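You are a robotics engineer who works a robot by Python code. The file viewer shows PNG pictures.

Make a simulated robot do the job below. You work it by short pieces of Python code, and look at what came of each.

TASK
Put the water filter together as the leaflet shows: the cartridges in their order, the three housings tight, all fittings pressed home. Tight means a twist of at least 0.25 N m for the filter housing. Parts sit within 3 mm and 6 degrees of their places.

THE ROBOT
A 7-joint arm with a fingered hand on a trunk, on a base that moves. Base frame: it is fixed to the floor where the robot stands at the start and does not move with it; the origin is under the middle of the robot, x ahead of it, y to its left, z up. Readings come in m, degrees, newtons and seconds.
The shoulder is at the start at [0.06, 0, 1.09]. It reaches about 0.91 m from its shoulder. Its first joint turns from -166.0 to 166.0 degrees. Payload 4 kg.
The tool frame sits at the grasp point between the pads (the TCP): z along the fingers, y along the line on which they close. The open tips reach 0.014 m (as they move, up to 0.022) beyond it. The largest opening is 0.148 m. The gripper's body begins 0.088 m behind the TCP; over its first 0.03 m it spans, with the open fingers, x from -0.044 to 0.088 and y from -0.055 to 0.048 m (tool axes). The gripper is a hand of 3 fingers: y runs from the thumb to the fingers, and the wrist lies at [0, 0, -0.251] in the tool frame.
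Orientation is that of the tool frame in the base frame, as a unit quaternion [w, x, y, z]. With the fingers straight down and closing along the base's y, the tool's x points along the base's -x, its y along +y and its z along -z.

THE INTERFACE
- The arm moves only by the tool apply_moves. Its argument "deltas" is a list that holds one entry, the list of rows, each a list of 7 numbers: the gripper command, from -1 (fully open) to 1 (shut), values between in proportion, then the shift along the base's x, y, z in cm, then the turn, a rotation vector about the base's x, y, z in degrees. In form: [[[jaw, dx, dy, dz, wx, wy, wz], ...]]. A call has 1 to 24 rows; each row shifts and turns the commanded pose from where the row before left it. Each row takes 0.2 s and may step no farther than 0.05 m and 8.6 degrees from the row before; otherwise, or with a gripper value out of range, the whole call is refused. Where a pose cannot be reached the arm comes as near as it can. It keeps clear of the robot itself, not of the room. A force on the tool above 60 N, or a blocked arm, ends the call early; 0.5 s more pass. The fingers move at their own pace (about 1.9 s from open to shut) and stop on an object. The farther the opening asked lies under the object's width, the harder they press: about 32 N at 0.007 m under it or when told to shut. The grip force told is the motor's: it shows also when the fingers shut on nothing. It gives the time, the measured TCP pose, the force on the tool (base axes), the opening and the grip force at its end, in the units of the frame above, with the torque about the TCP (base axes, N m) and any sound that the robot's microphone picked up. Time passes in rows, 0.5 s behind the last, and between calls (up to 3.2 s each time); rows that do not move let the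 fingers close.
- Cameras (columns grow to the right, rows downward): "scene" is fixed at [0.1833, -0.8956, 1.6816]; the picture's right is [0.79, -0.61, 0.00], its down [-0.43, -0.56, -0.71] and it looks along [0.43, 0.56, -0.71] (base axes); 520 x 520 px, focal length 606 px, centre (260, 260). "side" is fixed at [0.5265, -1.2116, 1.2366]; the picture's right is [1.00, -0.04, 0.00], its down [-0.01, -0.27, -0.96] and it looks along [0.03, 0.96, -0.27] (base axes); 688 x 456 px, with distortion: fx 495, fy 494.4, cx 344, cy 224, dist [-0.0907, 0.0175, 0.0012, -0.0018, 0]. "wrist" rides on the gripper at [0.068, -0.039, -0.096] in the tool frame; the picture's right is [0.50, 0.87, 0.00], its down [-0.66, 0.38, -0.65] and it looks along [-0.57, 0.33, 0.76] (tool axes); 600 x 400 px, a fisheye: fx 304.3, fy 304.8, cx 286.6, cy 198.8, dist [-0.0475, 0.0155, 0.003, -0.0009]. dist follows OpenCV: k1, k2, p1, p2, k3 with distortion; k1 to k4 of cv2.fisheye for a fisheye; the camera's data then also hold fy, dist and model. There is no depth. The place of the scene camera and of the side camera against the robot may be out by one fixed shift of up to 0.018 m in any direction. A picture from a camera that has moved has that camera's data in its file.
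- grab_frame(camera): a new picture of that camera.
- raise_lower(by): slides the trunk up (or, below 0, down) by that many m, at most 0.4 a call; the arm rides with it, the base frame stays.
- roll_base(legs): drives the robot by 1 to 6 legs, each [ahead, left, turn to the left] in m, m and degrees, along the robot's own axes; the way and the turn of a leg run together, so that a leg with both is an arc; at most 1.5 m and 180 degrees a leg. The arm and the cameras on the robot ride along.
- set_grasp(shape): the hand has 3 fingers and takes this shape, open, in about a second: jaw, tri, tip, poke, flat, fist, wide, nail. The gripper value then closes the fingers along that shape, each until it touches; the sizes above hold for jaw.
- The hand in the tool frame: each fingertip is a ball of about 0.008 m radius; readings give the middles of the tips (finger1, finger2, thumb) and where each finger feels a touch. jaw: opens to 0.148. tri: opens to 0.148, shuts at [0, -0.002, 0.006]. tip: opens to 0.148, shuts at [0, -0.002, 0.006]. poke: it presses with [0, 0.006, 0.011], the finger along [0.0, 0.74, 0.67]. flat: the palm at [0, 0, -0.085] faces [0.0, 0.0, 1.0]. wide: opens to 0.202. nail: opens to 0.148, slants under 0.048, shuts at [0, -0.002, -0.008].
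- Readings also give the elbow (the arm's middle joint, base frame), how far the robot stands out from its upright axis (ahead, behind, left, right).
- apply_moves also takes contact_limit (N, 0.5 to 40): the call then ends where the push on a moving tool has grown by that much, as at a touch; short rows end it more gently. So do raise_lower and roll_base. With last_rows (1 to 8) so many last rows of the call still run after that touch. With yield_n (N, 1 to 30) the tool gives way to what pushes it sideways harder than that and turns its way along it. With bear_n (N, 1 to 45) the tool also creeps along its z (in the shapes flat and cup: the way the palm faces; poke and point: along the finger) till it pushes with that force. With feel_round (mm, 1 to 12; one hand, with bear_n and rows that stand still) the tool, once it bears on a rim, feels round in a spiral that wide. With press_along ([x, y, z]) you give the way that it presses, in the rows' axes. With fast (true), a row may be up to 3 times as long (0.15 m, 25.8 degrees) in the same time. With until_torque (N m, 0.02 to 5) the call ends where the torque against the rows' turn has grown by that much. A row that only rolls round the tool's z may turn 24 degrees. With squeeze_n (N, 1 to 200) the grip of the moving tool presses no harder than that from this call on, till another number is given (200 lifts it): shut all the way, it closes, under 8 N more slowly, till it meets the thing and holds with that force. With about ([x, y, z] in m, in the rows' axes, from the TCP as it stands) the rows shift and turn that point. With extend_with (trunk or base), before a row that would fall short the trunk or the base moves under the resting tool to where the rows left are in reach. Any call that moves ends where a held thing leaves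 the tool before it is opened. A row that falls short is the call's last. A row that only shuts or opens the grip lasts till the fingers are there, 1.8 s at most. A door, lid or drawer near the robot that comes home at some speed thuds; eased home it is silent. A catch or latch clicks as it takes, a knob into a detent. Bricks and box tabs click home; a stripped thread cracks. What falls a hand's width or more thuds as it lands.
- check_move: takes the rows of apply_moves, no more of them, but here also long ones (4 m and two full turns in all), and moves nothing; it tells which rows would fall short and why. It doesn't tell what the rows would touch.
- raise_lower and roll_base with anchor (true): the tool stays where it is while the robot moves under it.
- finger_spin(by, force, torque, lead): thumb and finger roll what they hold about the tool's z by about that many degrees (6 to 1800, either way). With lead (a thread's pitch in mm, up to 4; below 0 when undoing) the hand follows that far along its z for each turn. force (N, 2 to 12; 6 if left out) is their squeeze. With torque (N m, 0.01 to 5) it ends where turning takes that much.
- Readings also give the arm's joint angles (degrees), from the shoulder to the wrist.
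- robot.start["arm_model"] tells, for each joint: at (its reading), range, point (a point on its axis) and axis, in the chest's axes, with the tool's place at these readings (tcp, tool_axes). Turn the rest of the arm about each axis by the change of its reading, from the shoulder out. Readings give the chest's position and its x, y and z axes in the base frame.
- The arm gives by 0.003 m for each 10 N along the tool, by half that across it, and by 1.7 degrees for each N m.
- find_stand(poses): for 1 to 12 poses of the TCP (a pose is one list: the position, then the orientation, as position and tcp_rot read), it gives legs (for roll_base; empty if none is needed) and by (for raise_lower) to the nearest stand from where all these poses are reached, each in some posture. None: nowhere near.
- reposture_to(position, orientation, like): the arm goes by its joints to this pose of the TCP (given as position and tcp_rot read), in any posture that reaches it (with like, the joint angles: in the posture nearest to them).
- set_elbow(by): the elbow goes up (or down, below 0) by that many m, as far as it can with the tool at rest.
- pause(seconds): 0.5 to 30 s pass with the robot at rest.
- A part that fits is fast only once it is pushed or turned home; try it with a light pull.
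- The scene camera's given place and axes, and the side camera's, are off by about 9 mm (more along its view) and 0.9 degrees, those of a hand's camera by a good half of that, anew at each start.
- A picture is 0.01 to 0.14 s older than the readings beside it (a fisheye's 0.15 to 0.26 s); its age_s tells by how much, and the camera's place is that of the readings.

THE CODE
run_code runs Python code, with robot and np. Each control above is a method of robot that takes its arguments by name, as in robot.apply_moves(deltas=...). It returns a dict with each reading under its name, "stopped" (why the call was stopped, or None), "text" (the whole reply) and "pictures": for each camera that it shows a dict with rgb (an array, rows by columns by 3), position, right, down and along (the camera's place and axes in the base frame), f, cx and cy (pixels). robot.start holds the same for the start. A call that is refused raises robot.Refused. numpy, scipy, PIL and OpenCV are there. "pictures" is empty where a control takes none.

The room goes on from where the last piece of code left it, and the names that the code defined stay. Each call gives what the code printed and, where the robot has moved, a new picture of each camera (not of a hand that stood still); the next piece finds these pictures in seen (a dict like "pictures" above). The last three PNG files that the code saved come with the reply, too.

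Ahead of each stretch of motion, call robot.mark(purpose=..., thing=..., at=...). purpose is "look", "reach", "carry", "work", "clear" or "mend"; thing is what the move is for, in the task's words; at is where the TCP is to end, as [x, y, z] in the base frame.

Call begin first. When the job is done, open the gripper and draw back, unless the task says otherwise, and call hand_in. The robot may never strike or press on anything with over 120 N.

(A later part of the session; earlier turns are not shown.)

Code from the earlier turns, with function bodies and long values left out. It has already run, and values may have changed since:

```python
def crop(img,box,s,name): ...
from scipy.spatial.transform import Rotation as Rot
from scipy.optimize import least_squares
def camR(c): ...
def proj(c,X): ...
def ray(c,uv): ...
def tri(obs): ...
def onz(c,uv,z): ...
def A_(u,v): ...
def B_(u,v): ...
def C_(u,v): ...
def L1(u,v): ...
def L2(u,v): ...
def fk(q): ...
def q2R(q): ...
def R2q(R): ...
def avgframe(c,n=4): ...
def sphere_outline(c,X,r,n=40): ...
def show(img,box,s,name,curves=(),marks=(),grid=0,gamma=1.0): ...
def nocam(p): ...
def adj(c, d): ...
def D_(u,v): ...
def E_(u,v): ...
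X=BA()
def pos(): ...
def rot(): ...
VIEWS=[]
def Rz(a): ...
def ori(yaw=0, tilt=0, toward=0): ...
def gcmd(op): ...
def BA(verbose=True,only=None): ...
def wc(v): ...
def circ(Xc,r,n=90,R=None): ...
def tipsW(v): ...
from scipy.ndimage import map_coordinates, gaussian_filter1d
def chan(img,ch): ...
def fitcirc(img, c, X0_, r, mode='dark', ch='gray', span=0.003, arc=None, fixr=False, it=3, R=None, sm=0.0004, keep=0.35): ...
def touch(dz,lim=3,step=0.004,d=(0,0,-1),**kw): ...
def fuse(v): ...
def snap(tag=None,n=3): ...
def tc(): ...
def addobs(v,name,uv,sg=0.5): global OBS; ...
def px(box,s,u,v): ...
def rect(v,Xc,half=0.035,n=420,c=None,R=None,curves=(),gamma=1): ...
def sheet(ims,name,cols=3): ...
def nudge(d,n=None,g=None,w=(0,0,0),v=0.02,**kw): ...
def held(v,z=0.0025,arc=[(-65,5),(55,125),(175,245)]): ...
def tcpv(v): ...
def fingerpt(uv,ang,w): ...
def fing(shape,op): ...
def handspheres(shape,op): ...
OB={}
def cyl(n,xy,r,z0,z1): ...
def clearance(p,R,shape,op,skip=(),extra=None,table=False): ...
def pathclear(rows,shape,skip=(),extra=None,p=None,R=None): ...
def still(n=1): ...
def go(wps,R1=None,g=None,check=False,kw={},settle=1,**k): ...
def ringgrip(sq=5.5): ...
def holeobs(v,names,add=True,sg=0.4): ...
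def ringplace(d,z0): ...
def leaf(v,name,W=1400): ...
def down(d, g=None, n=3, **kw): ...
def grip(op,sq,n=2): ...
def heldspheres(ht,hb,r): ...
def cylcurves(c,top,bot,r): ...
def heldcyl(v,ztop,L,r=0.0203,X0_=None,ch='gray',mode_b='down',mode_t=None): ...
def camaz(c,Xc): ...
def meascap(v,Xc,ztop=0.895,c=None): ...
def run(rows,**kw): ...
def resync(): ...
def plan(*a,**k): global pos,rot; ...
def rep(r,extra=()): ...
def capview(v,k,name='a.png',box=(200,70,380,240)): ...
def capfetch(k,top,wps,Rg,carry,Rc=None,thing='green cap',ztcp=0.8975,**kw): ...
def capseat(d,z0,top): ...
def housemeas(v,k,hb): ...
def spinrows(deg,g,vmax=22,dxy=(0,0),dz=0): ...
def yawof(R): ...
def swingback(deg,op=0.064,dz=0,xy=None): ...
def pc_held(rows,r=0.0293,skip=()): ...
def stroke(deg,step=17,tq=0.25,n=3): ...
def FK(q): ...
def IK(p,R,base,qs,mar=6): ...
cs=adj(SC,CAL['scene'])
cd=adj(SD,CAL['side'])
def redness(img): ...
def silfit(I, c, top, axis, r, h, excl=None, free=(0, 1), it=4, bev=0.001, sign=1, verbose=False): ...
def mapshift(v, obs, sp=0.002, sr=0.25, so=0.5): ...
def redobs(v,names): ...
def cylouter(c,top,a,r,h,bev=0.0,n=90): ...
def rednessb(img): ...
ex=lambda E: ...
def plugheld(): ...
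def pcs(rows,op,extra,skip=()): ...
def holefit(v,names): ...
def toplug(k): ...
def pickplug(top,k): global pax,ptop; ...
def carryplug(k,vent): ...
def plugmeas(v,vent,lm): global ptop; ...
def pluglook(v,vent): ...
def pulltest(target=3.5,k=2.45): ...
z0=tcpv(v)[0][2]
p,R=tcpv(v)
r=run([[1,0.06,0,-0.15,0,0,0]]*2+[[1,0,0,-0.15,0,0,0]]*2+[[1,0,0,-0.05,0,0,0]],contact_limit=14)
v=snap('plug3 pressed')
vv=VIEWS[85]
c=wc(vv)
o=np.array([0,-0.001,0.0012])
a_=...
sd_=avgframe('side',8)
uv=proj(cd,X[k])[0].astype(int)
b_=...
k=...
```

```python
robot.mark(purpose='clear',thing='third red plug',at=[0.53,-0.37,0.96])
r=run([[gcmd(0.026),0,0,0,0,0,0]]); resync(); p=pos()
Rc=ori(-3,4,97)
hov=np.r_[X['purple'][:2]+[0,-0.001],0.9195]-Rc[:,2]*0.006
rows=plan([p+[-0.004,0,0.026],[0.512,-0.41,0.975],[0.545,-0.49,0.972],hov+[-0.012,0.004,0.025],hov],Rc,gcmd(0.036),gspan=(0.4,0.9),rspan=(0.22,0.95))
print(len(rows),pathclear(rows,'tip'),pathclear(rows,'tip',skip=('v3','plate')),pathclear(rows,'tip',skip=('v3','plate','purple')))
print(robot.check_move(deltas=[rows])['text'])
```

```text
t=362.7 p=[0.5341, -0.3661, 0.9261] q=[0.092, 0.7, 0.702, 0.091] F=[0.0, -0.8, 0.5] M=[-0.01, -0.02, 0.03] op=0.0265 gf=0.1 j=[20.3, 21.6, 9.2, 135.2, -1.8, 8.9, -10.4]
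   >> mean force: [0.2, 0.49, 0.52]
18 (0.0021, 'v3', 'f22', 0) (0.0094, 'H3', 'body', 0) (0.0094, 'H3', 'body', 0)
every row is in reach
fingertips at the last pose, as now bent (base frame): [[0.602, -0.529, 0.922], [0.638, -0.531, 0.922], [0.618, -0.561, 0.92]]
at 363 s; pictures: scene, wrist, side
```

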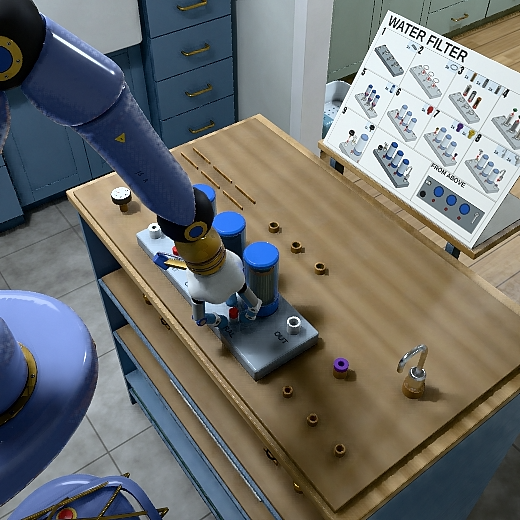

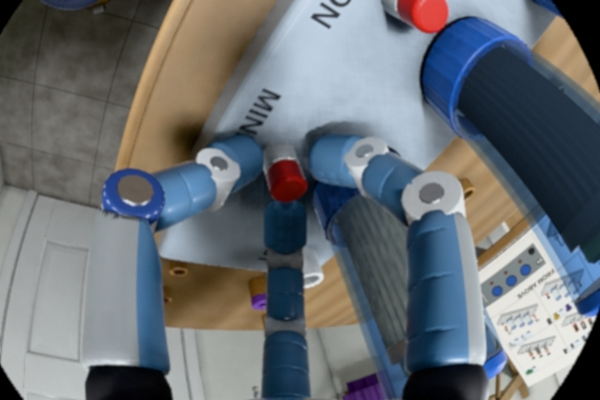

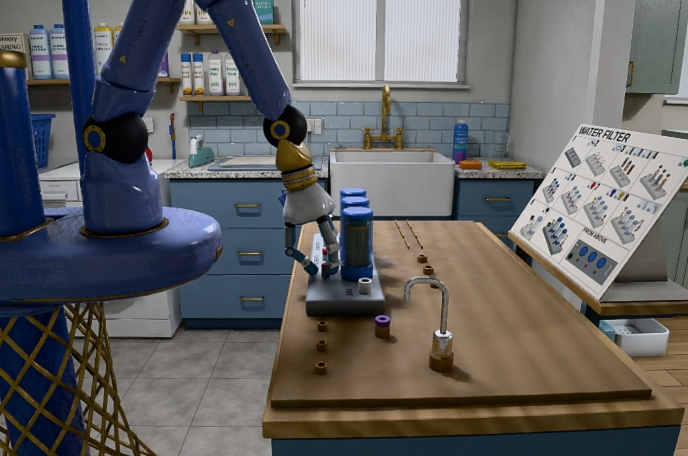

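```python
robot.mark(purpose='reach',thing='purple collet',at=[0.62,-0.539,0.902])
r=run(rows+[[rows[-1][0],0,0,0,0,0,0]])
v=snap('purple hover'); c=wc(v); p,R=tcpv(v)
def purpleness(img):
    I=img.astype(float); return (I[...,2]-I[...,1])/(I.sum(2)+30)
f=silfit(purpleness(v['rgb']),c,X['purple'],[0,0,1],0.011,0.008,free=(0,1,3),bev=0.0005); print(f[:3],f[0]-X['purple'])
h=fitcirc(v['rgb'],c,f[0],0.0048,'up',span=0.002); print(h[:3])
obs={'purple':f[0]}; obs.update(holefit(v,['portOUT']))
Tm=mapshift(v,obs); top=Tm(X['purple']); print(top,p)
uv=proj(c,X['purple'])[0].astype(int)
show(v['rgb'],(uv[0]-40,uv[1]-50,uv[0]+40,uv[1]+35),9,'a.png',[f[3],h[3]],grid=10)
```

```text
t=366.8 p=[0.6185, -0.5414, 0.9261] q=[-0.002, 0.027, 0.999, 0.036] F=[0.4, 0.4, 0.4] M=[-0.02, 0.03, 0.01] op=0.0361 gf=0.0 j=[47.9, 48.1, 28.2, 87.0, -21.6, 52.9, -100.9]
view 90 purple hover tcp fused [ 0.6184 -0.5416  0.9263]
(array([ 0.6205, -0.5384,  0.8998]), np.float64(0.011239242588521051), 0.1972254687181485) [ 0.0009 -0.0004  0.    ]
(array([ 0.6198, -0.5384,  0.8998]), np.float64(0.00458607291301261), np.float64(0.18401945871483574))
portOUT [39298.6 -3262.7     0. ] 9
shift mm [  35.7 -133.3 -116.4] rot [73.81 -2.39 30.77] res px 52.75
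[ 0.5956 -0.5732  0.9342] [ 0.6184 -0.5416  0.9263]
at 367 s; pictures: scene, wrist, side, a.png
```

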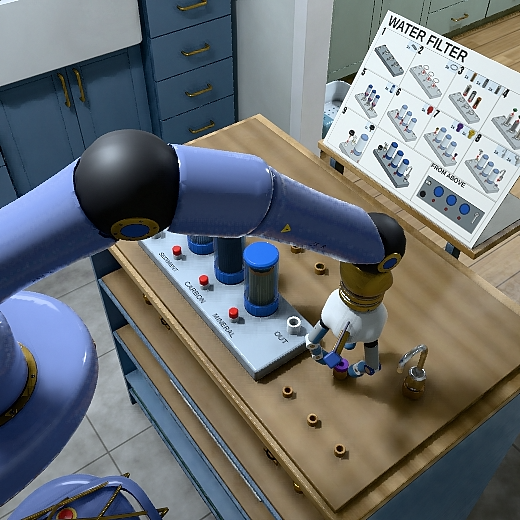

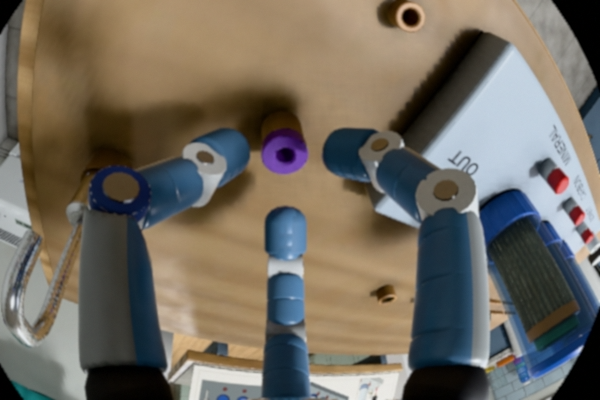

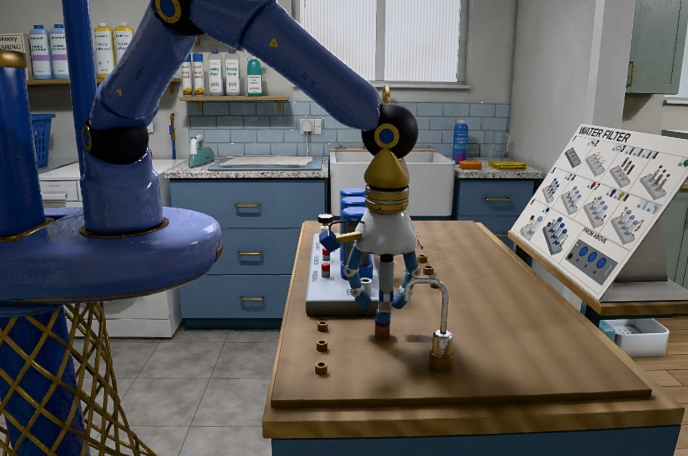

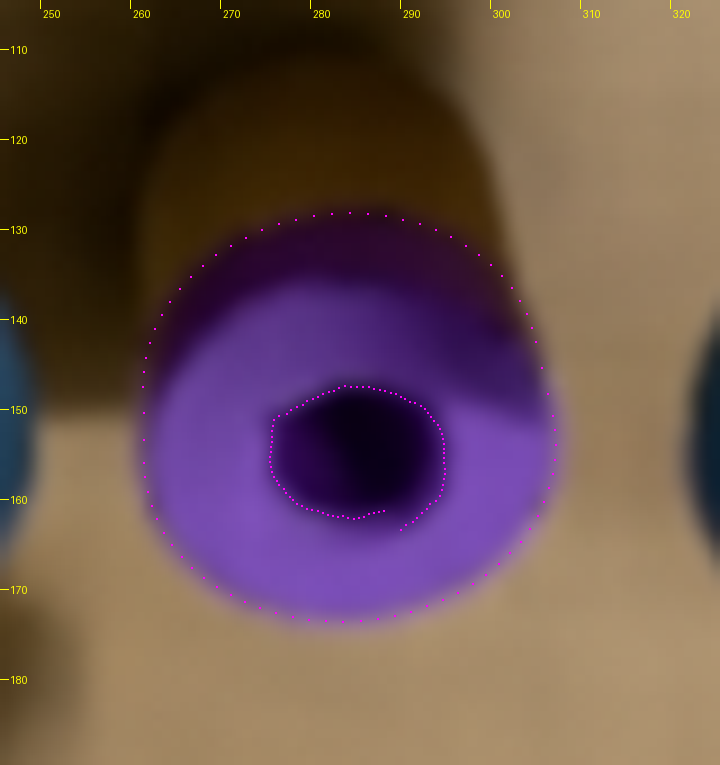

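```python
top=np.array([0.6199,-0.5386,0.9006])
tgt=top+[0,0,-0.0036]-R[:,2]*0.0055
r=run(down(tgt-p,gcmd(0.032),3)+[[gcmd(0.032),0,0,0,0,0,0]])
v=snap('purple around'); p,R=tcpv(v); c=wc(v)
f=silfit(purpleness(v['rgb']),c,top,[0,0,1],0.0111,0.008,free=(0,1),bev=0.0005); print(f[:3],'ball centre',p+R[:,2]*0.0055,v['tips'])
sd_=avgframe('side',6); uv=proj(cd,X['purple'])[0].astype(int)
sc_=avgframe('scene',6); uv2=proj(cs,X['purple'])[0].astype(int)
a_=show(v['rgb'],(230,120,340,230),6,None,[f[3]],grid=10); b_=show(sd_['rgb'],(uv[0]-28,uv[1]-28,uv[0]+28,uv[1]+27),12,None,[proj(cd,circ(X['purple'],0.011)),proj(cd,circ(X['purple']-[0,0,0.008],0.011))],gamma=0.6)
c_=show(sc_['rgb'],(uv2[0]-28,uv2[1]-28,uv2[0]+28,uv2[1]+27),11,None,gamma=0.7); sheet([a_,b_,c_],'a.png',3)
```

```text
t=367.8 p=[0.622, -0.5376, 0.9043] q=[-0.003, 0.026, 0.999, 0.036] F=[-0.8, 0.4, -0.4] M=[-0.04, 0.02, 0.0] op=0.0308 gf=0.1 j=[46.7, 50.5, 27.2, 86.8, -22.5, 50.6, -100.0]
view 91 purple around tcp fused [ 0.6216 -0.5376  0.9043]
(array([ 0.6194, -0.5386,  0.9006]), 0.0111, 0.29335867192519727) ball centre [ 0.6216 -0.5372  0.8988] [[ 0.0202  0.0106  0.0063]
 [-0.02    0.0118  0.0056]
 [-0.0001 -0.0236  0.0067]]
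at 368 s; pictures: scene, wrist, side
```

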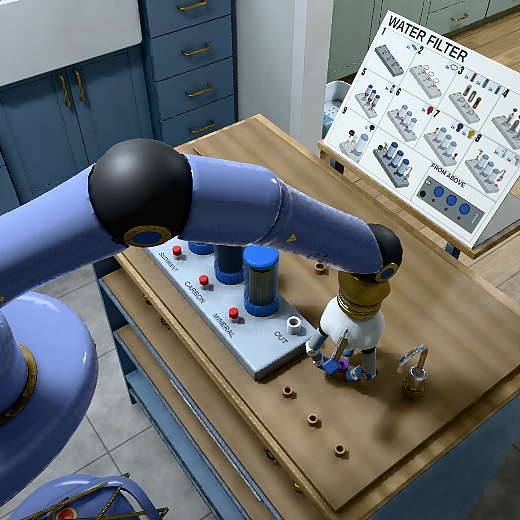

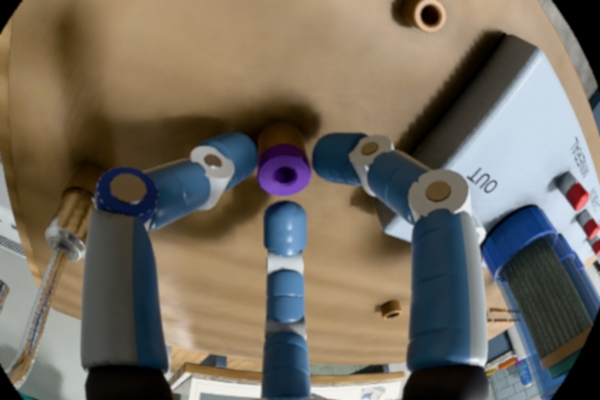

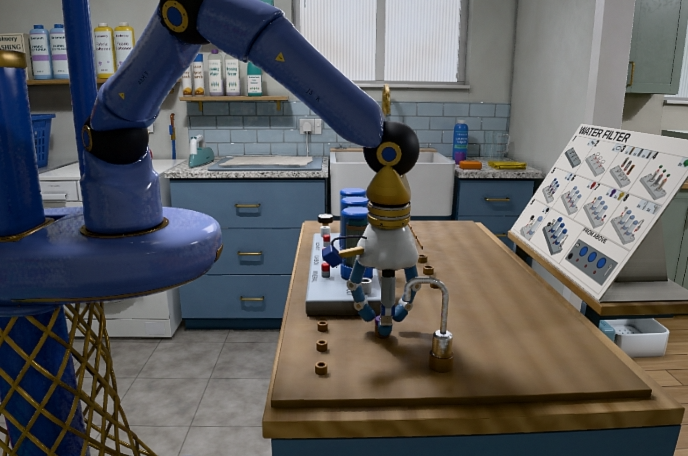

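```python
r=run([[gcmd(0.028),-0.14,-0.09,-0.17,0,0,0]]+[[1,0,0,0,0,0,0]]*2,squeeze_n=20); print(r['fingertips'])
v=snap('purple gripped'); p,R=tcpv(v); c=wc(v)
f=silfit(purpleness(v['rgb']),c,top,[0,0,1],0.0111,0.008,free=(0,1),bev=0.0005,excl=lambda E:(E[:,1]>158)&(E[:,1]<184)); print(f[:3],'ball centre',p+R[:,2]*0.0055)
h=fitcirc(v['rgb'],c,f[0],0.0046,'up',span=0.002); print(h[:3])
ptop=R.T@(f[0]-p); pax=R.T@np.array([0,0,1.]); print(ptop,pax)
show(v['rgb'],(240,120,330,220),8,'a.png',[f[3]],grid=10)
```

```text
t=369.3 p=[0.6202, -0.5385, 0.9015] q=[-0.003, 0.026, 0.999, 0.035] F=[-1.2, -0.2, -0.2] M=[-0.02, 0.02, 0.0] op=0.0227 gf=13.3 j=[46.8, 50.5, 27.1, 87.1, -22.6, 50.2, -100.1]
   >> mean force: [-0.56, -0.72, -0.01]
   >> touch: [[0.0088, 0.0046, 0.004], [-0.0098, 0.0049, 0.004], [-0.0008, -0.0126, 0.0046]]
[[0.0131, 0.007, 0.0041], [-0.0148, 0.0088, 0.0046], [-0.0005, -0.0157, 0.0051]]
view 92 purple gripped tcp fused [ 0.6205 -0.5383  0.9018]
(array([ 0.6226, -0.5388,  0.9006]), 0.0111, 0.6901039041899734) ball centre [ 0.6205 -0.5379  0.8964]
(array([ 0.6221, -0.5376,  0.9006]), np.float64(0.004420225758971367), np.float64(0.09477332108531832))
[-0.0021 -0.0006  0.0012] [ 0.0082  0.0708 -0.9975]
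at 369 s; pictures: scene, wrist, side, a.png
```

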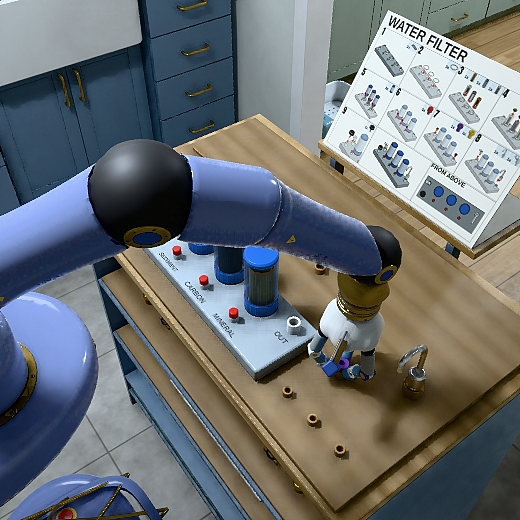

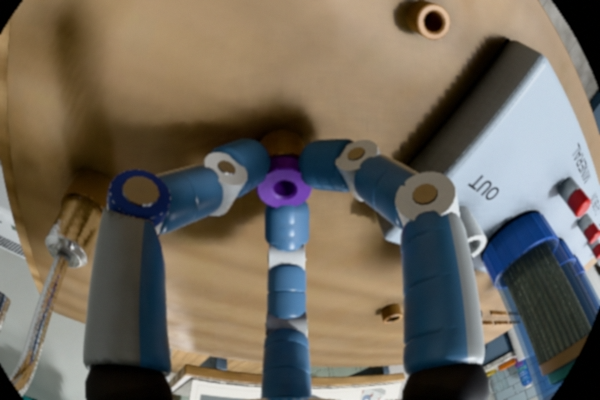

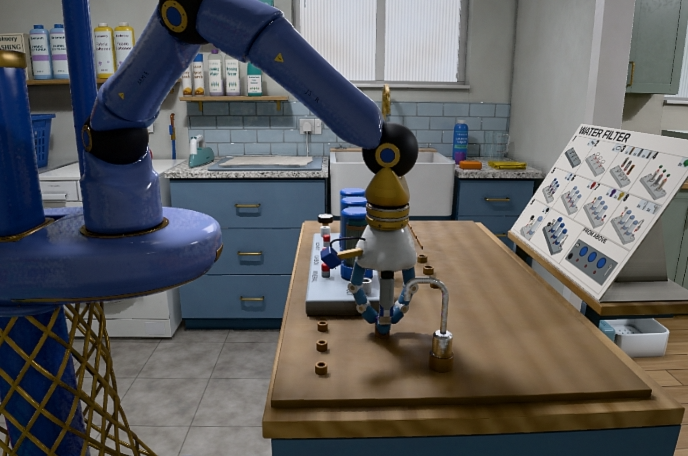

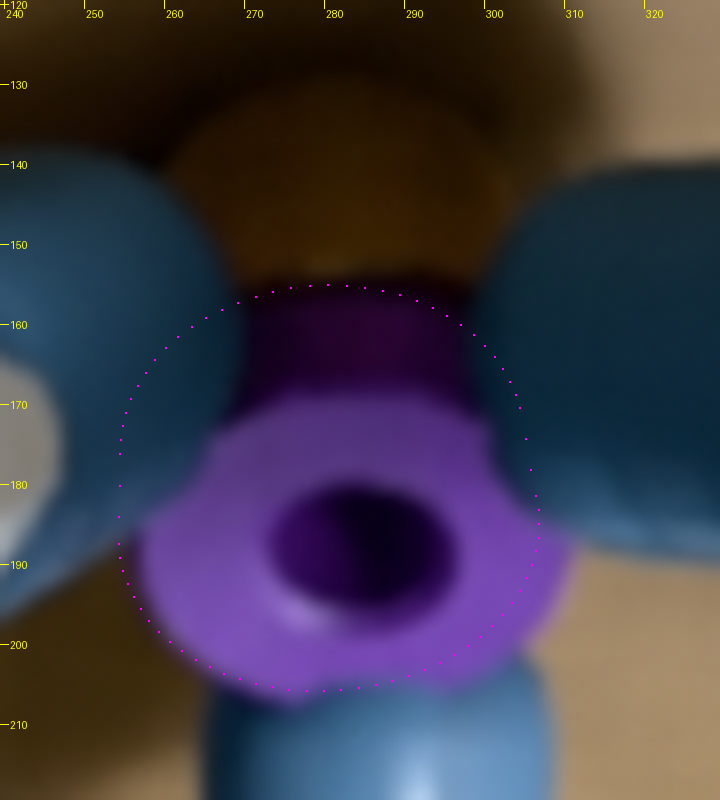

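```python
robot.mark(purpose='carry',thing='purple collet',at=[*X['portOUT'][:2],0.933])
OB.pop('purple',None); cyl('hold_p',X['purple'],0.011,0.872,0.892)
r=run([[1,0,0,z,0,0,0] for z in(0.4,0.8,1.1,1.2,1.0,0.5)]+still(1)); print(r['fingertips'])
v=snap('purple lifted'); p,R=tcpv(v); c=wc(v)
sd_=avgframe('side',8); uv=proj(cd,p)[0].astype(int)
sc_=avgframe('scene',8); uv2=proj(cs,p)[0].astype(int)
a_=show(v['rgb'],(245,125,325,215),7,None,grid=10,gamma=0.7); b_=show(sd_['rgb'],(uv[0]-22,uv[1]-15,uv[0]+22,uv[1]+30),14,None,gamma=0.6,grid=10)
c_=show(sc_['rgb'],(uv2[0]-22,uv2[1]-20,uv2[0]+22,uv2[1]+25),14,None,gamma=0.7,grid=10); sheet([a_,b_,c_],'a.png',3)
```

```text
t=371.2 p=[0.619, -0.538, 0.9521] q=[-0.003, 0.026, 0.999, 0.036] F=[-0.3, 0.2, -0.3] M=[0.01, -0.01, 0.03] op=0.0224 gf=16.6 j=[48.1, 45.4, 29.0, 86.8, -20.4, 55.5, -101.1]
   >> touch: [[0.0072, 0.0039, 0.0043], [-0.0108, 0.0048, 0.0041], [-0.0005, -0.0126, 0.0048]]
[[0.0133, 0.0079, 0.0036], [-0.0149, 0.0078, 0.0049], [-0.0001, -0.0172, 0.0058]]
view 93 purple lifted tcp fused [ 0.6188 -0.5383  0.9518]
at 371 s; pictures: scene, wrist, side, a.png
```

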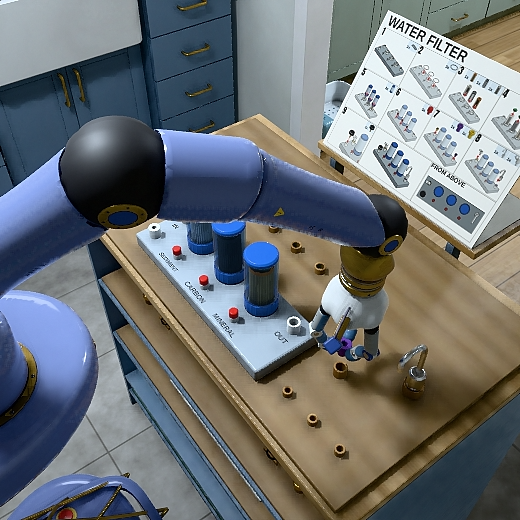

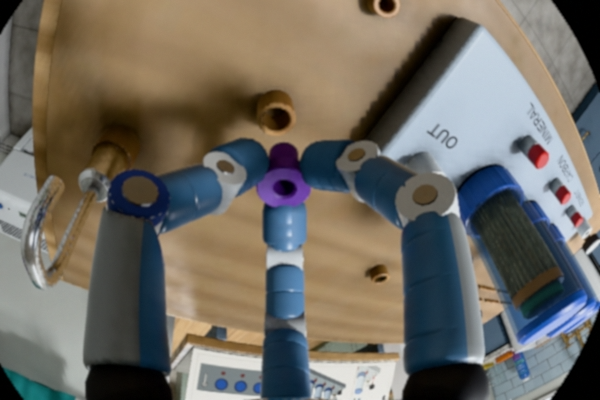

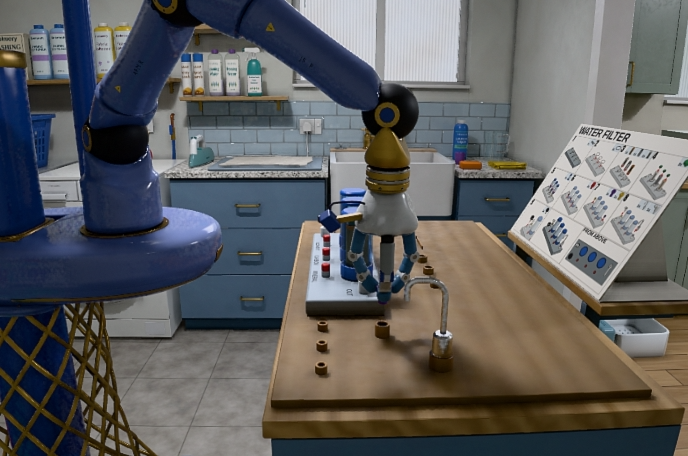

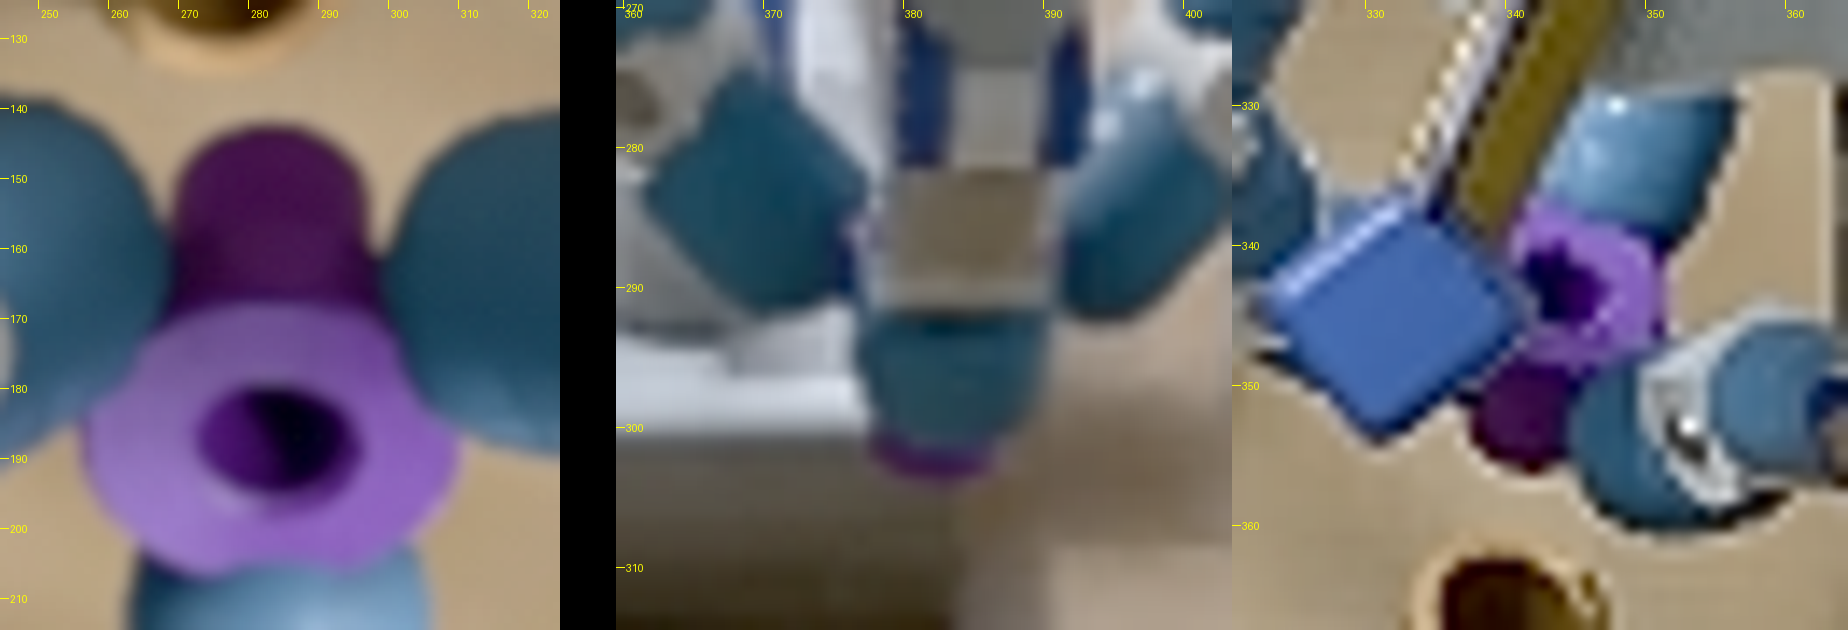

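```python
def basis(a):
    a=np.array(a,float); a/=np.linalg.norm(a); u=np.cross([0,1,0],a); u/=np.linalg.norm(u); return u,np.cross(a,u),a
def ringpts(cen,a,r,t):
    u,w,a=basis(a); t=np.radians(t); return cen+r*(np.cos(t)[:,None]*u+np.sin(t)[:,None]*w)
def edgefit(v,top,ax,feats,L0,sL=0.001,it=5,ptz=0.002):
    # feats: list of (depth or 'L', radius, azimuth range rel. camera, image, sign)
    c=wc(v); az=camaz(c,top); x=np.r_[0,0,0,0,0,0.]
    def model(x):
        tp=top+x[:3]*0.001; a=Rot.from_rotvec(np.radians([x[3],x[4],0])).apply(ax); L=L0+x[5]*0.001; U=[];N=[]
        for dep,r_,(a0,a1),I,sg in feats:
            t=az+np.arange(a0,a1+.1,5.); cen=tp-a*(L if dep=='L' else dep)
            u=proj(c,ringpts(cen,a,r_,t)); u2=proj(c,ringpts(cen,a,r_,t+1)); T_=u2-u; n=np.c_[T_[:,1],-T_[:,0]]; n/=np.linalg.norm(n,axis=1)[:,None]
            n*=np.sign(((u-proj(c,cen))*n).sum(1))[:,None]; U.append(u);N.append(n)
        return U,N,tp,a,L
    for k in range(it):
        U,N,*_=model(x); E=[];OK=[]; sp=max(1.8,5*0.6**k); s=np.arange(-sp-2,sp+2,0.1)
        for u,n,(dep,r_,_,I,sg) in zip(U,N,feats):
            G=u[:,None]+n[:,None]*s[None,:,None]; pr=map_coordinates(I,[G[...,1],G[...,0]],order=3,mode='nearest')
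            q=sg*gaussian_filter1d(pr,7,axis=1,order=1)[:,20:-20]; j=q.argmax(1); OK.append((j>0)&(j<q.shape[1]-1)); E.append(u+n*s[20:-20][j][:,None])
        Ea,Na,ok=np.concatenate(E),np.concatenate(N),np.concatenate(OK)
        o=least_squares(lambda x:np.r_[(((np.concatenate(model(x)[0])-Ea)*Na).sum(1)[ok])/0.5,x[2]*0.001/ptz*2,x[3:5]/5*2,x[5]*0.001/sL*2],x,loss='soft_l1'); x=o.x
    U,N,tp,a,L=model(x); print('top',tp,'axis',a,'tilt',np.round(x[3:5],1),'L',round(L,4),'res',np.round(np.median(np.abs(o.fun[:-4]))*0.5,2))
    return tp,a,L,U
def colletfit(v,top,ax,col='purple',L0=0.026,sL=0.001):
    I=v['rgb'].astype(float); g=I.mean(2)
    K=purpleness(v['rgb']) if col=='purple' else (I[...,0]+I[...,1]-2*I[...,2])/(I.sum(2)+30)
    feats=[(0,0.011,(-30,30),g,-1),(0,0.011,(95,140),K,-1),(0,0.011,(220,265),K,-1),(0,0.0046,(-70,70),g,1),('L',0.0069,(-75,75),K,-1)]
    return edgefit(v,top,ax,feats,L0,sL)
tp,a,L,U=colletfit(v,p+R@np.array([-0.0005,0,0.0]),np.array([0,0,1.]))
ptop=R.T@(tp-p); pax=R.T@a; PL=L; print(ptop,pax)
o=np.array([0,0.0006,-0.0006])
a_=show(v['rgb'],(245,125,325,215),7,None,U,grid=10,gamma=0.7)
b_=show(sd_['rgb'],(uv[0]-22,uv[1]-15,uv[0]+22,uv[1]+50),10,None,[proj(cd,ringpts(tp+o-a*L,a,0.0069,np.arange(0,360,6))),proj(cd,circ(X['purple']-[0,0,0.008],0.011))],gamma=0.6,grid=10)
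c_=show(sc_['rgb'],(uv2[0]-22,uv2[1]-20,uv2[0]+22,uv2[1]+35),11,None,[proj(cs,ringpts(tp+o-a*L,a,0.0069,np.arange(0,360,6))),proj(cs,ringpts(tp+o,a,0.011,np.arange(0,360,6))),proj(cs,circ(X['purple']-[0,0,0.008],0.011))],gamma=0.7,grid=10); sheet([a_,b_,c_],'a.png',3)
```

```text
top [ 0.6201 -0.5381  0.9516] axis [-0.0202 -0.0757  0.9969] tilt [ 4.3 -1.2] L 0.0256 res 0.31
[-0.0013  0.0003  0.0002] [ 0.0241 -0.0041 -0.9997]
at 371 s; pictures: a.png
```

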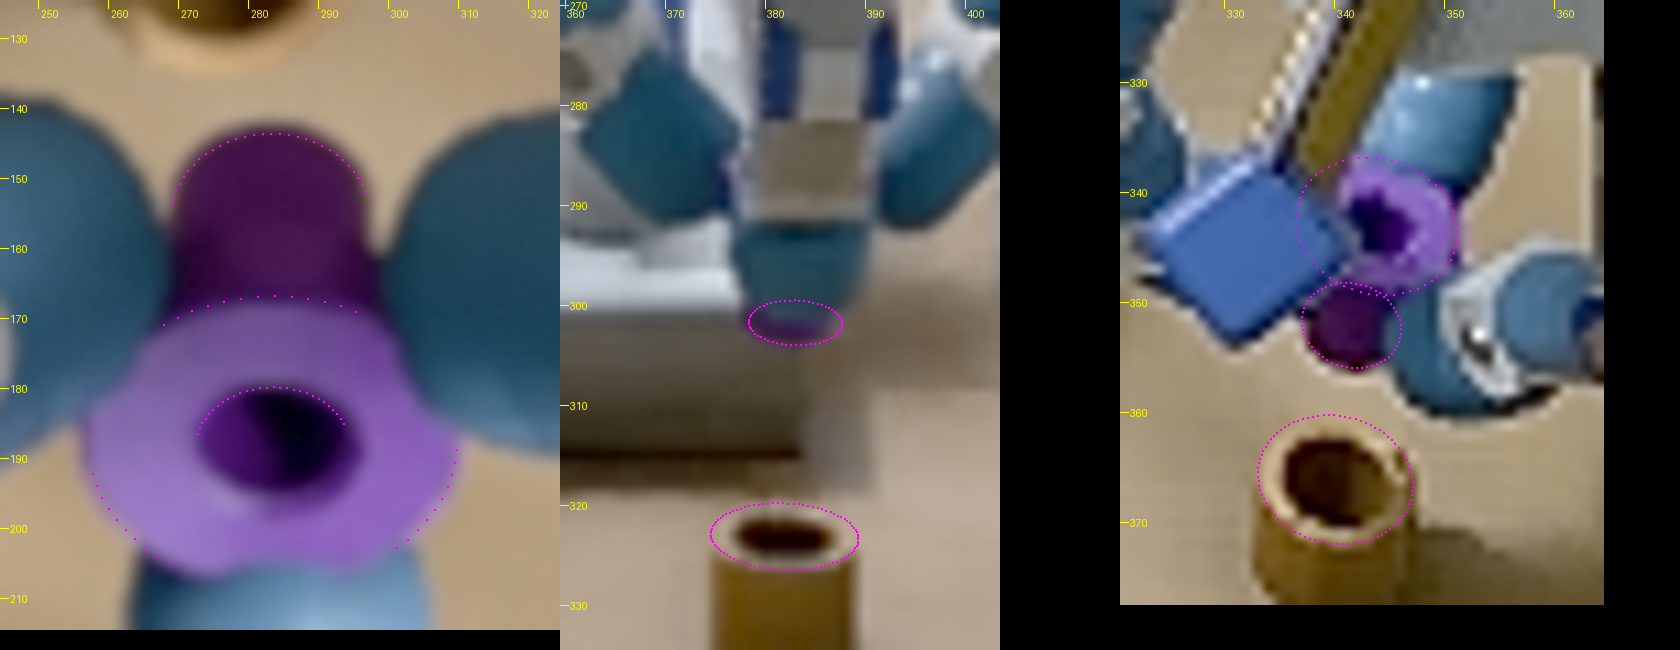

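```python
def alignR(R,ax_tool,want):
    a=R@ax_tool; w=np.cross(a,want); s=np.linalg.norm(w); return Rot.from_rotvec(w/s*np.arcsin(s)).as_matrix()@R
want=np.array([0,-np.sin(np.radians(1.3)),np.cos(np.radians(1.3))])
Rc2=alignR(ori(2,4,97),pax,want); print(Rc2[:,2])
OFF=np.array([0.0003,-0.0008,0.0007])
tgt=X['portOUT']+OFF+[0,0,0.005]-Rc2@(ptop-pax*PL)
print(tgt,clearance(tgt-[0,0,0.0235],Rc2,'tip',0.022,skip=('portOUT',)),clearance(tgt-[0,0,0.0235],Rc2,'tip',0.034,skip=('portOUT',)))
held=lambda r_:(np.array([ptop-pax*s for s in(0.004,0.012,PL-r_)]),np.array([0.011,r_,r_]))
rows=plan([[0.614,-0.51,0.967],tgt+[0.002,-0.015,0.012],tgt],Rc2,1)
print(len(rows),pcs(rows,0.02,held(0.007)))
r=run(rows+still(1))
v=snap('purple over OUT'); p,R=tcpv(v); c=wc(v)
tp,a,L,U=colletfit(v,p+R@ptop,R@pax,L0=PL,sL=0.0002); tip=tp-a*L
az=camaz(c,p)
h=fitcirc(v['rgb'],c,X['portOUT']+OFF,0.0072,'up',span=0.0025,fixr=True,arc=[(az-75,az+75)]); print(h[:3]); print('tip',tip,'d',h[0]-tip)
sd_=avgframe('side',8); uv=proj(cd,X['portOUT'])[0].astype(int)
a_=show(v['rgb'],(245,100,325,215),7,None,U+[proj(c,circ(h[0],0.0072)),proj(c,circ(h[0],0.011)),proj(c,circ(h[0]-[0,0,0.022],0.011))],grid=10,gamma=0.8)
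b_=show(sd_['rgb'],(uv[0]-18,uv[1]-22,uv[0]+18,uv[1]+18),20,None,[proj(cd,circ(X['portOUT'],0.011))],gamma=0.6,grid=10)
sheet([a_,b_],'a.png',2)
```

```text
[-0.0239  0.0178 -0.9996]
[ 0.6006 -0.4444  0.9553] [(0.0035, 'H3', 'body'), (0.0145, 'plate', 'th2'), (0.0295, 'H3r', 'f12')] [(0.0035, 'H3', 'body'), (0.0144, 'plate', 'th2'), (0.0279, 'H3r', 'f12')]
4 (0.0058, 'portOUT', 'held', 3)
t=372.7 p=[0.602, -0.4444, 0.9546] q=[-0.015, -0.017, 1.0, 0.007] F=[0.1, 0.3, 0.4] M=[-0.01, 0.02, 0.02] op=0.0224 gf=20.4 j=[40.1, 37.5, 29.4, 100.9, -22.7, 49.6, -92.1]
   >> touch: [[0.0083, 0.0049, 0.0045], [-0.0108, 0.0056, 0.004], [-0.0012, -0.0123, 0.0047]]
view 94 purple over OUT tcp fused [ 0.602  -0.4444  0.9542]
top [ 0.6028 -0.4449  0.9554] axis [ 0.0379 -0.0258  0.9989] tilt [0.4 1.8] L 0.0256 res 0.52
(array([ 0.5987, -0.4431,  0.9245]), 0.0072, np.float64(0.16589251949154174))
tip [ 0.6019 -0.4442  0.9298] d [-0.0031  0.0011 -0.0053]
at 373 s; pictures: scene, wrist, side, a.png
```

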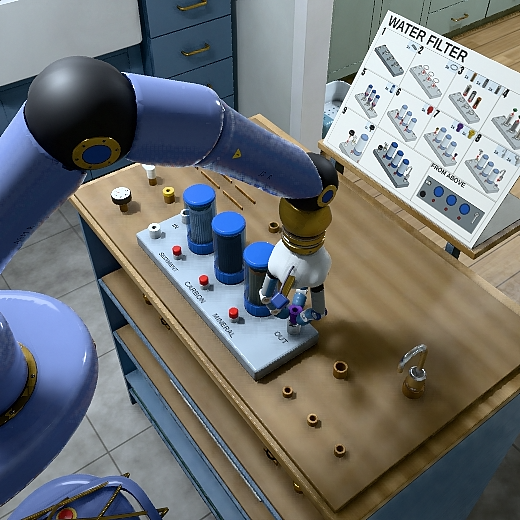

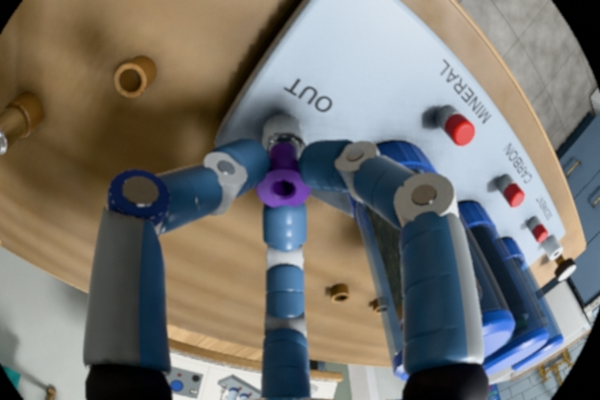

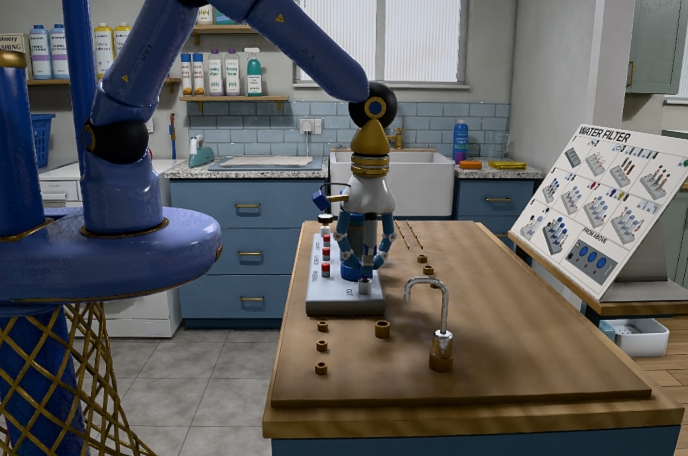

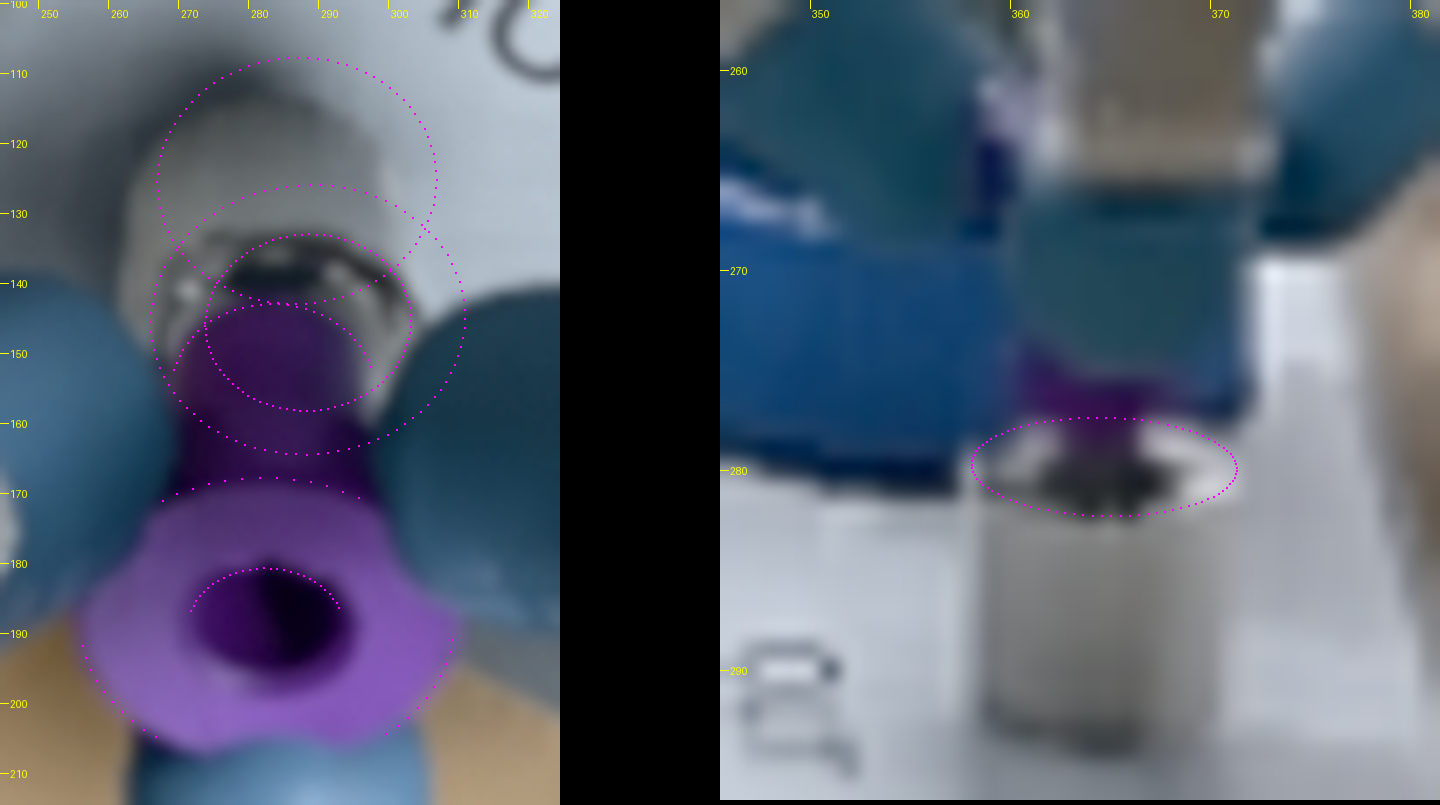

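```python
def portfit(v,k,pts,z=None,r=0.0108,h=0.022):
    # hand-picked outline pixels -> xy of the port
    c=wc(v); P0=X[k]+OFF
    def f(x):
        U=cylouter(c,P0+[x[0]*.001,x[1]*.001,0],[0,0,1],x[2]*.001,h,n=360); out=[]
        A=U; B=np.roll(U,-1,0)
        for q in np.array(pts,float):
            t=np.clip(((q-A)*(B-A)).sum(1)/(((B-A)**2).sum(1)+1e-12),0,1); dd=np.linalg.norm(A+t[:,None]*(B-A)-q,axis=1); j=dd.argmin()
            e=B[j]-A[j]; out.append(dd[j]*np.sign(e[0]*(q-A[j])[1]-e[1]*(q-A[j])[0]))
        return np.r_[out,(x[2]-r*1000)*3]
    o=least_squares(f,[0,0,r*1000],diff_step=None,x_scale=1); print(o.x,np.round(o.fun,1)); return P0+[o.x[0]*.001,o.x[1]*.001,0]
H=portfit(v,'portOUT',[(261.5,140),(262.2,128),(266,119.5),(272,114.5),(281,112.6),(291,115),(298,122),(304.5,143)])
print(H,tip,H-tip)
show(v['rgb'],(245,100,325,180),11,'a.png',[proj(c,circ(H,0.0072)),proj(c,circ(H,0.0108)),proj(c,circ(H-[0,0,0.022],0.0108))],grid=10,gamma=0.8)
```

```text
[ 0.7482 -0.6185 10.8516] [ 0.2 -0.  -0.1 -0.4 -0.1  0.3  0.9 -0.9  0.2]
[ 0.6026 -0.4442  0.9245] [ 0.6019 -0.4442  0.9298] [ 0.0008  0.0001 -0.0053]
at 373 s; pictures: a.png
```

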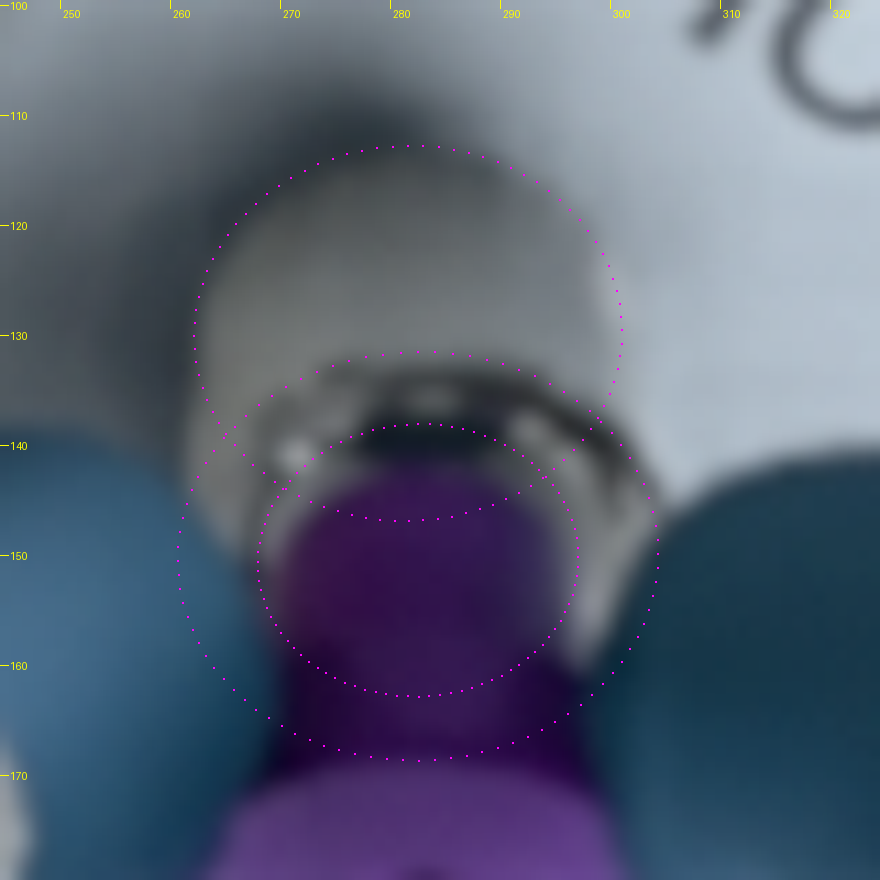

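```python
z0=p[2]
r=run([[1,0,0.03,-0.15,0,-1.0,0],[1,0,0,-0.2,0,-0.6,0]]+[[1,0,0,-0.3,0,0,0]]*8,contact_limit=4)
v=snap('purple touch'); p,R=tcpv(v); c=wc(v); print('went down',z0-p[2], r['fingertips'])
def portlook(v,k):
    sd_=avgframe('side',8); uv=proj(cd,X[k])[0].astype(int); sc_=avgframe('scene',6); uv2=proj(cs,X[k])[0].astype(int)
    a_=show(v['rgb'],(245,115,325,215),7,None,grid=10,gamma=0.7)
    b_=show(sd_['rgb'],(uv[0]-18,uv[1]-22,uv[0]+18,uv[1]+18),17,None,[proj(cd,circ(X[k],0.011))],gamma=0.6,grid=10)
    c_=show(sc_['rgb'],(uv2[0]-20,uv2[1]-25,uv2[0]+20,uv2[1]+20),15,None,[proj(cs,circ(X[k],0.011))],gamma=0.7,grid=10)
    sheet([a_,b_,c_],'a.png',3)
portlook(v,'portOUT')
```

```text
t=375.2 p=[0.6013, -0.4439, 0.9325] q=[0.0, -0.017, 1.0, 0.007] F=[-0.5, 0.0, 1.4] M=[-0.04, 0.03, -0.05] op=0.0225 gf=20.0 j=[39.8, 39.0, 28.3, 103.2, -24.1, 44.1, -91.1]
   >> touch: [[0.0089, 0.0048, 0.0047], [-0.0104, 0.0045, 0.0043], [-0.0017, -0.012, 0.0049]]
   >> stopped in row 10: the force on the tool changed by as much as was asked; the commanded pose now lies on the row's line, as far along as the tool got
view 95 purple touch tcp fused [ 0.6015 -0.4436  0.9327]
went down 0.021413821173470682 [[0.0133, 0.0072, 0.0039], [-0.0144, 0.0076, 0.0039], [-0.0001, -0.0172, 0.0058]]
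at 375 s; pictures: scene, wrist, side, a.png
```

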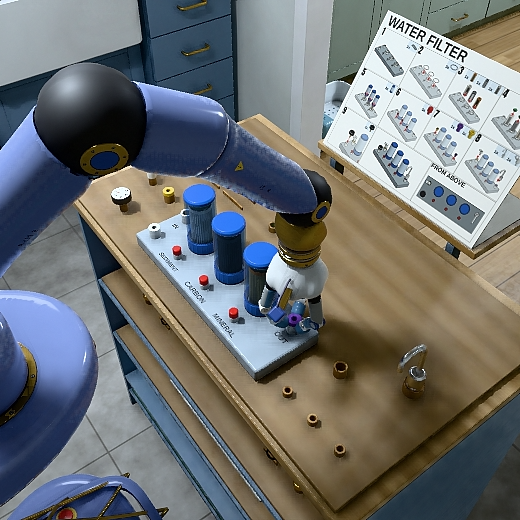

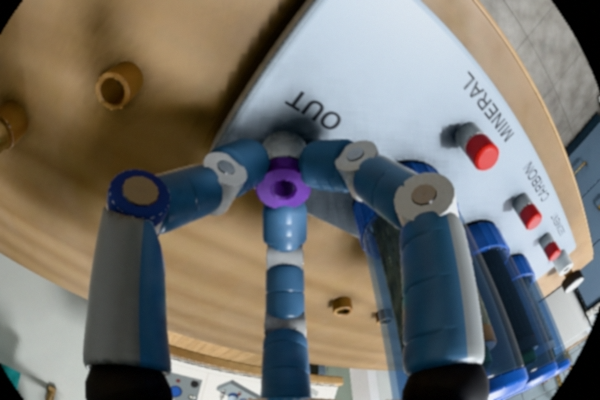

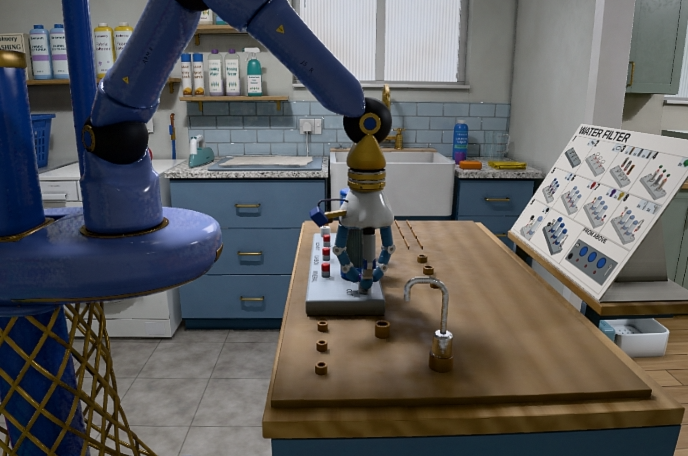

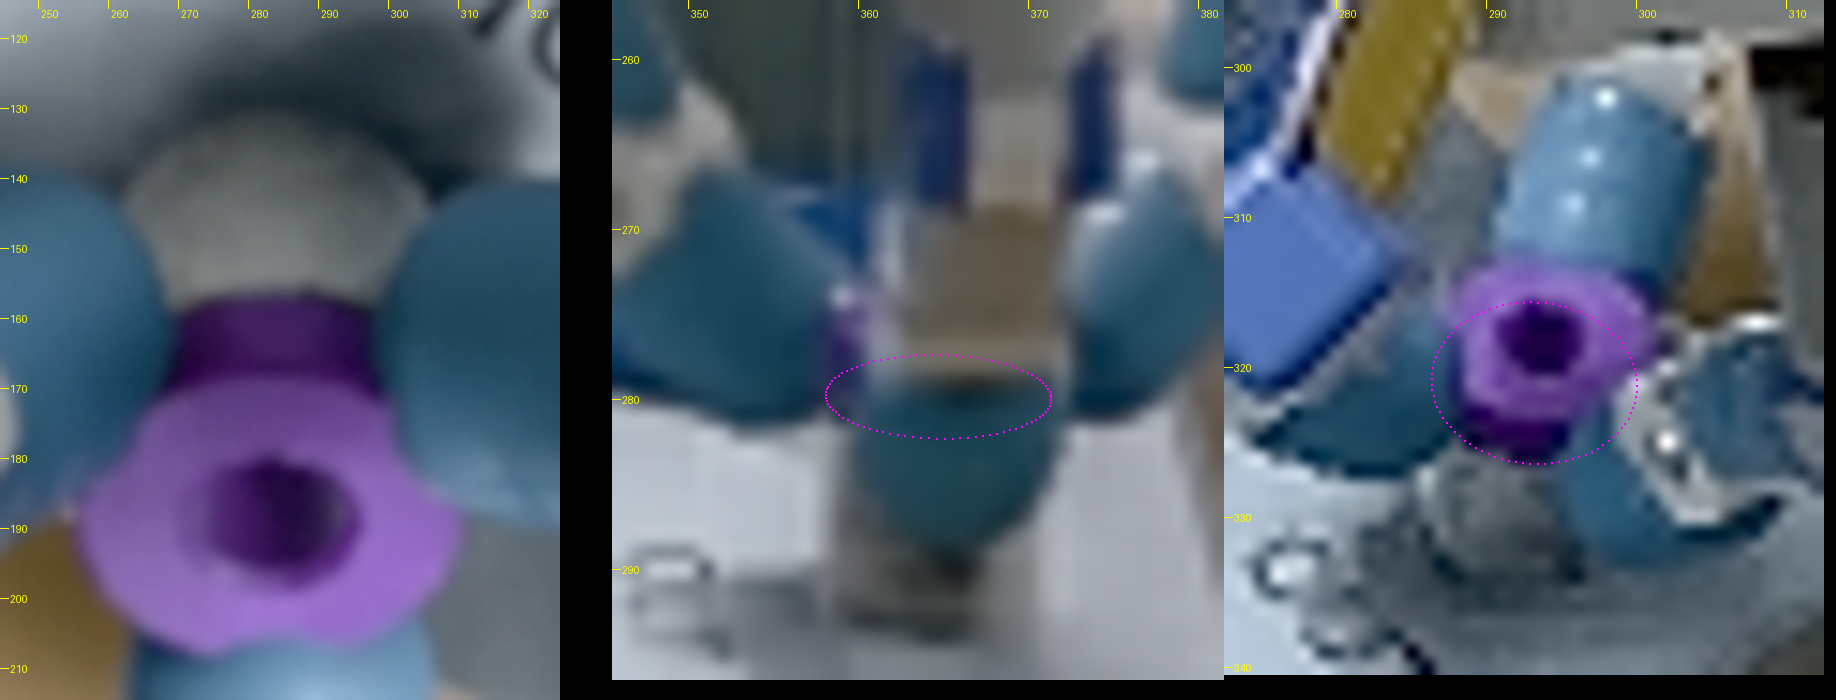

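```python
robot.mark(purpose='work',thing='purple collet',at=[0.6013,-0.4439,0.931])
r=run([[1,0,0,-0.15,0,0,0]]*4,contact_limit=16)
if 'snap' in r['text'] or 'click' in r['text']: Fz=pulltest(); print(Fz)
v=snap('purple pressed'); portlook(v,'portOUT')
```

```text
t=376.4 p=[0.6014, -0.4443, 0.9298] q=[0.003, -0.017, 1.0, 0.007] F=[1.4, -0.1, 12.2] M=[0.01, -0.06, -0.04] op=0.022 gf=19.9 j=[39.8, 39.1, 28.2, 103.3, -24.2, 43.7, -91.0]
   >> touch: [[0.0091, 0.0047, 0.0043], [-0.0118, 0.0051, 0.0042], [-0.0006, -0.0119, 0.005]]
view 96 purple pressed tcp fused [ 0.6014 -0.4442  0.9301]
at 376 s; pictures: scene, wrist, side, a.png
```

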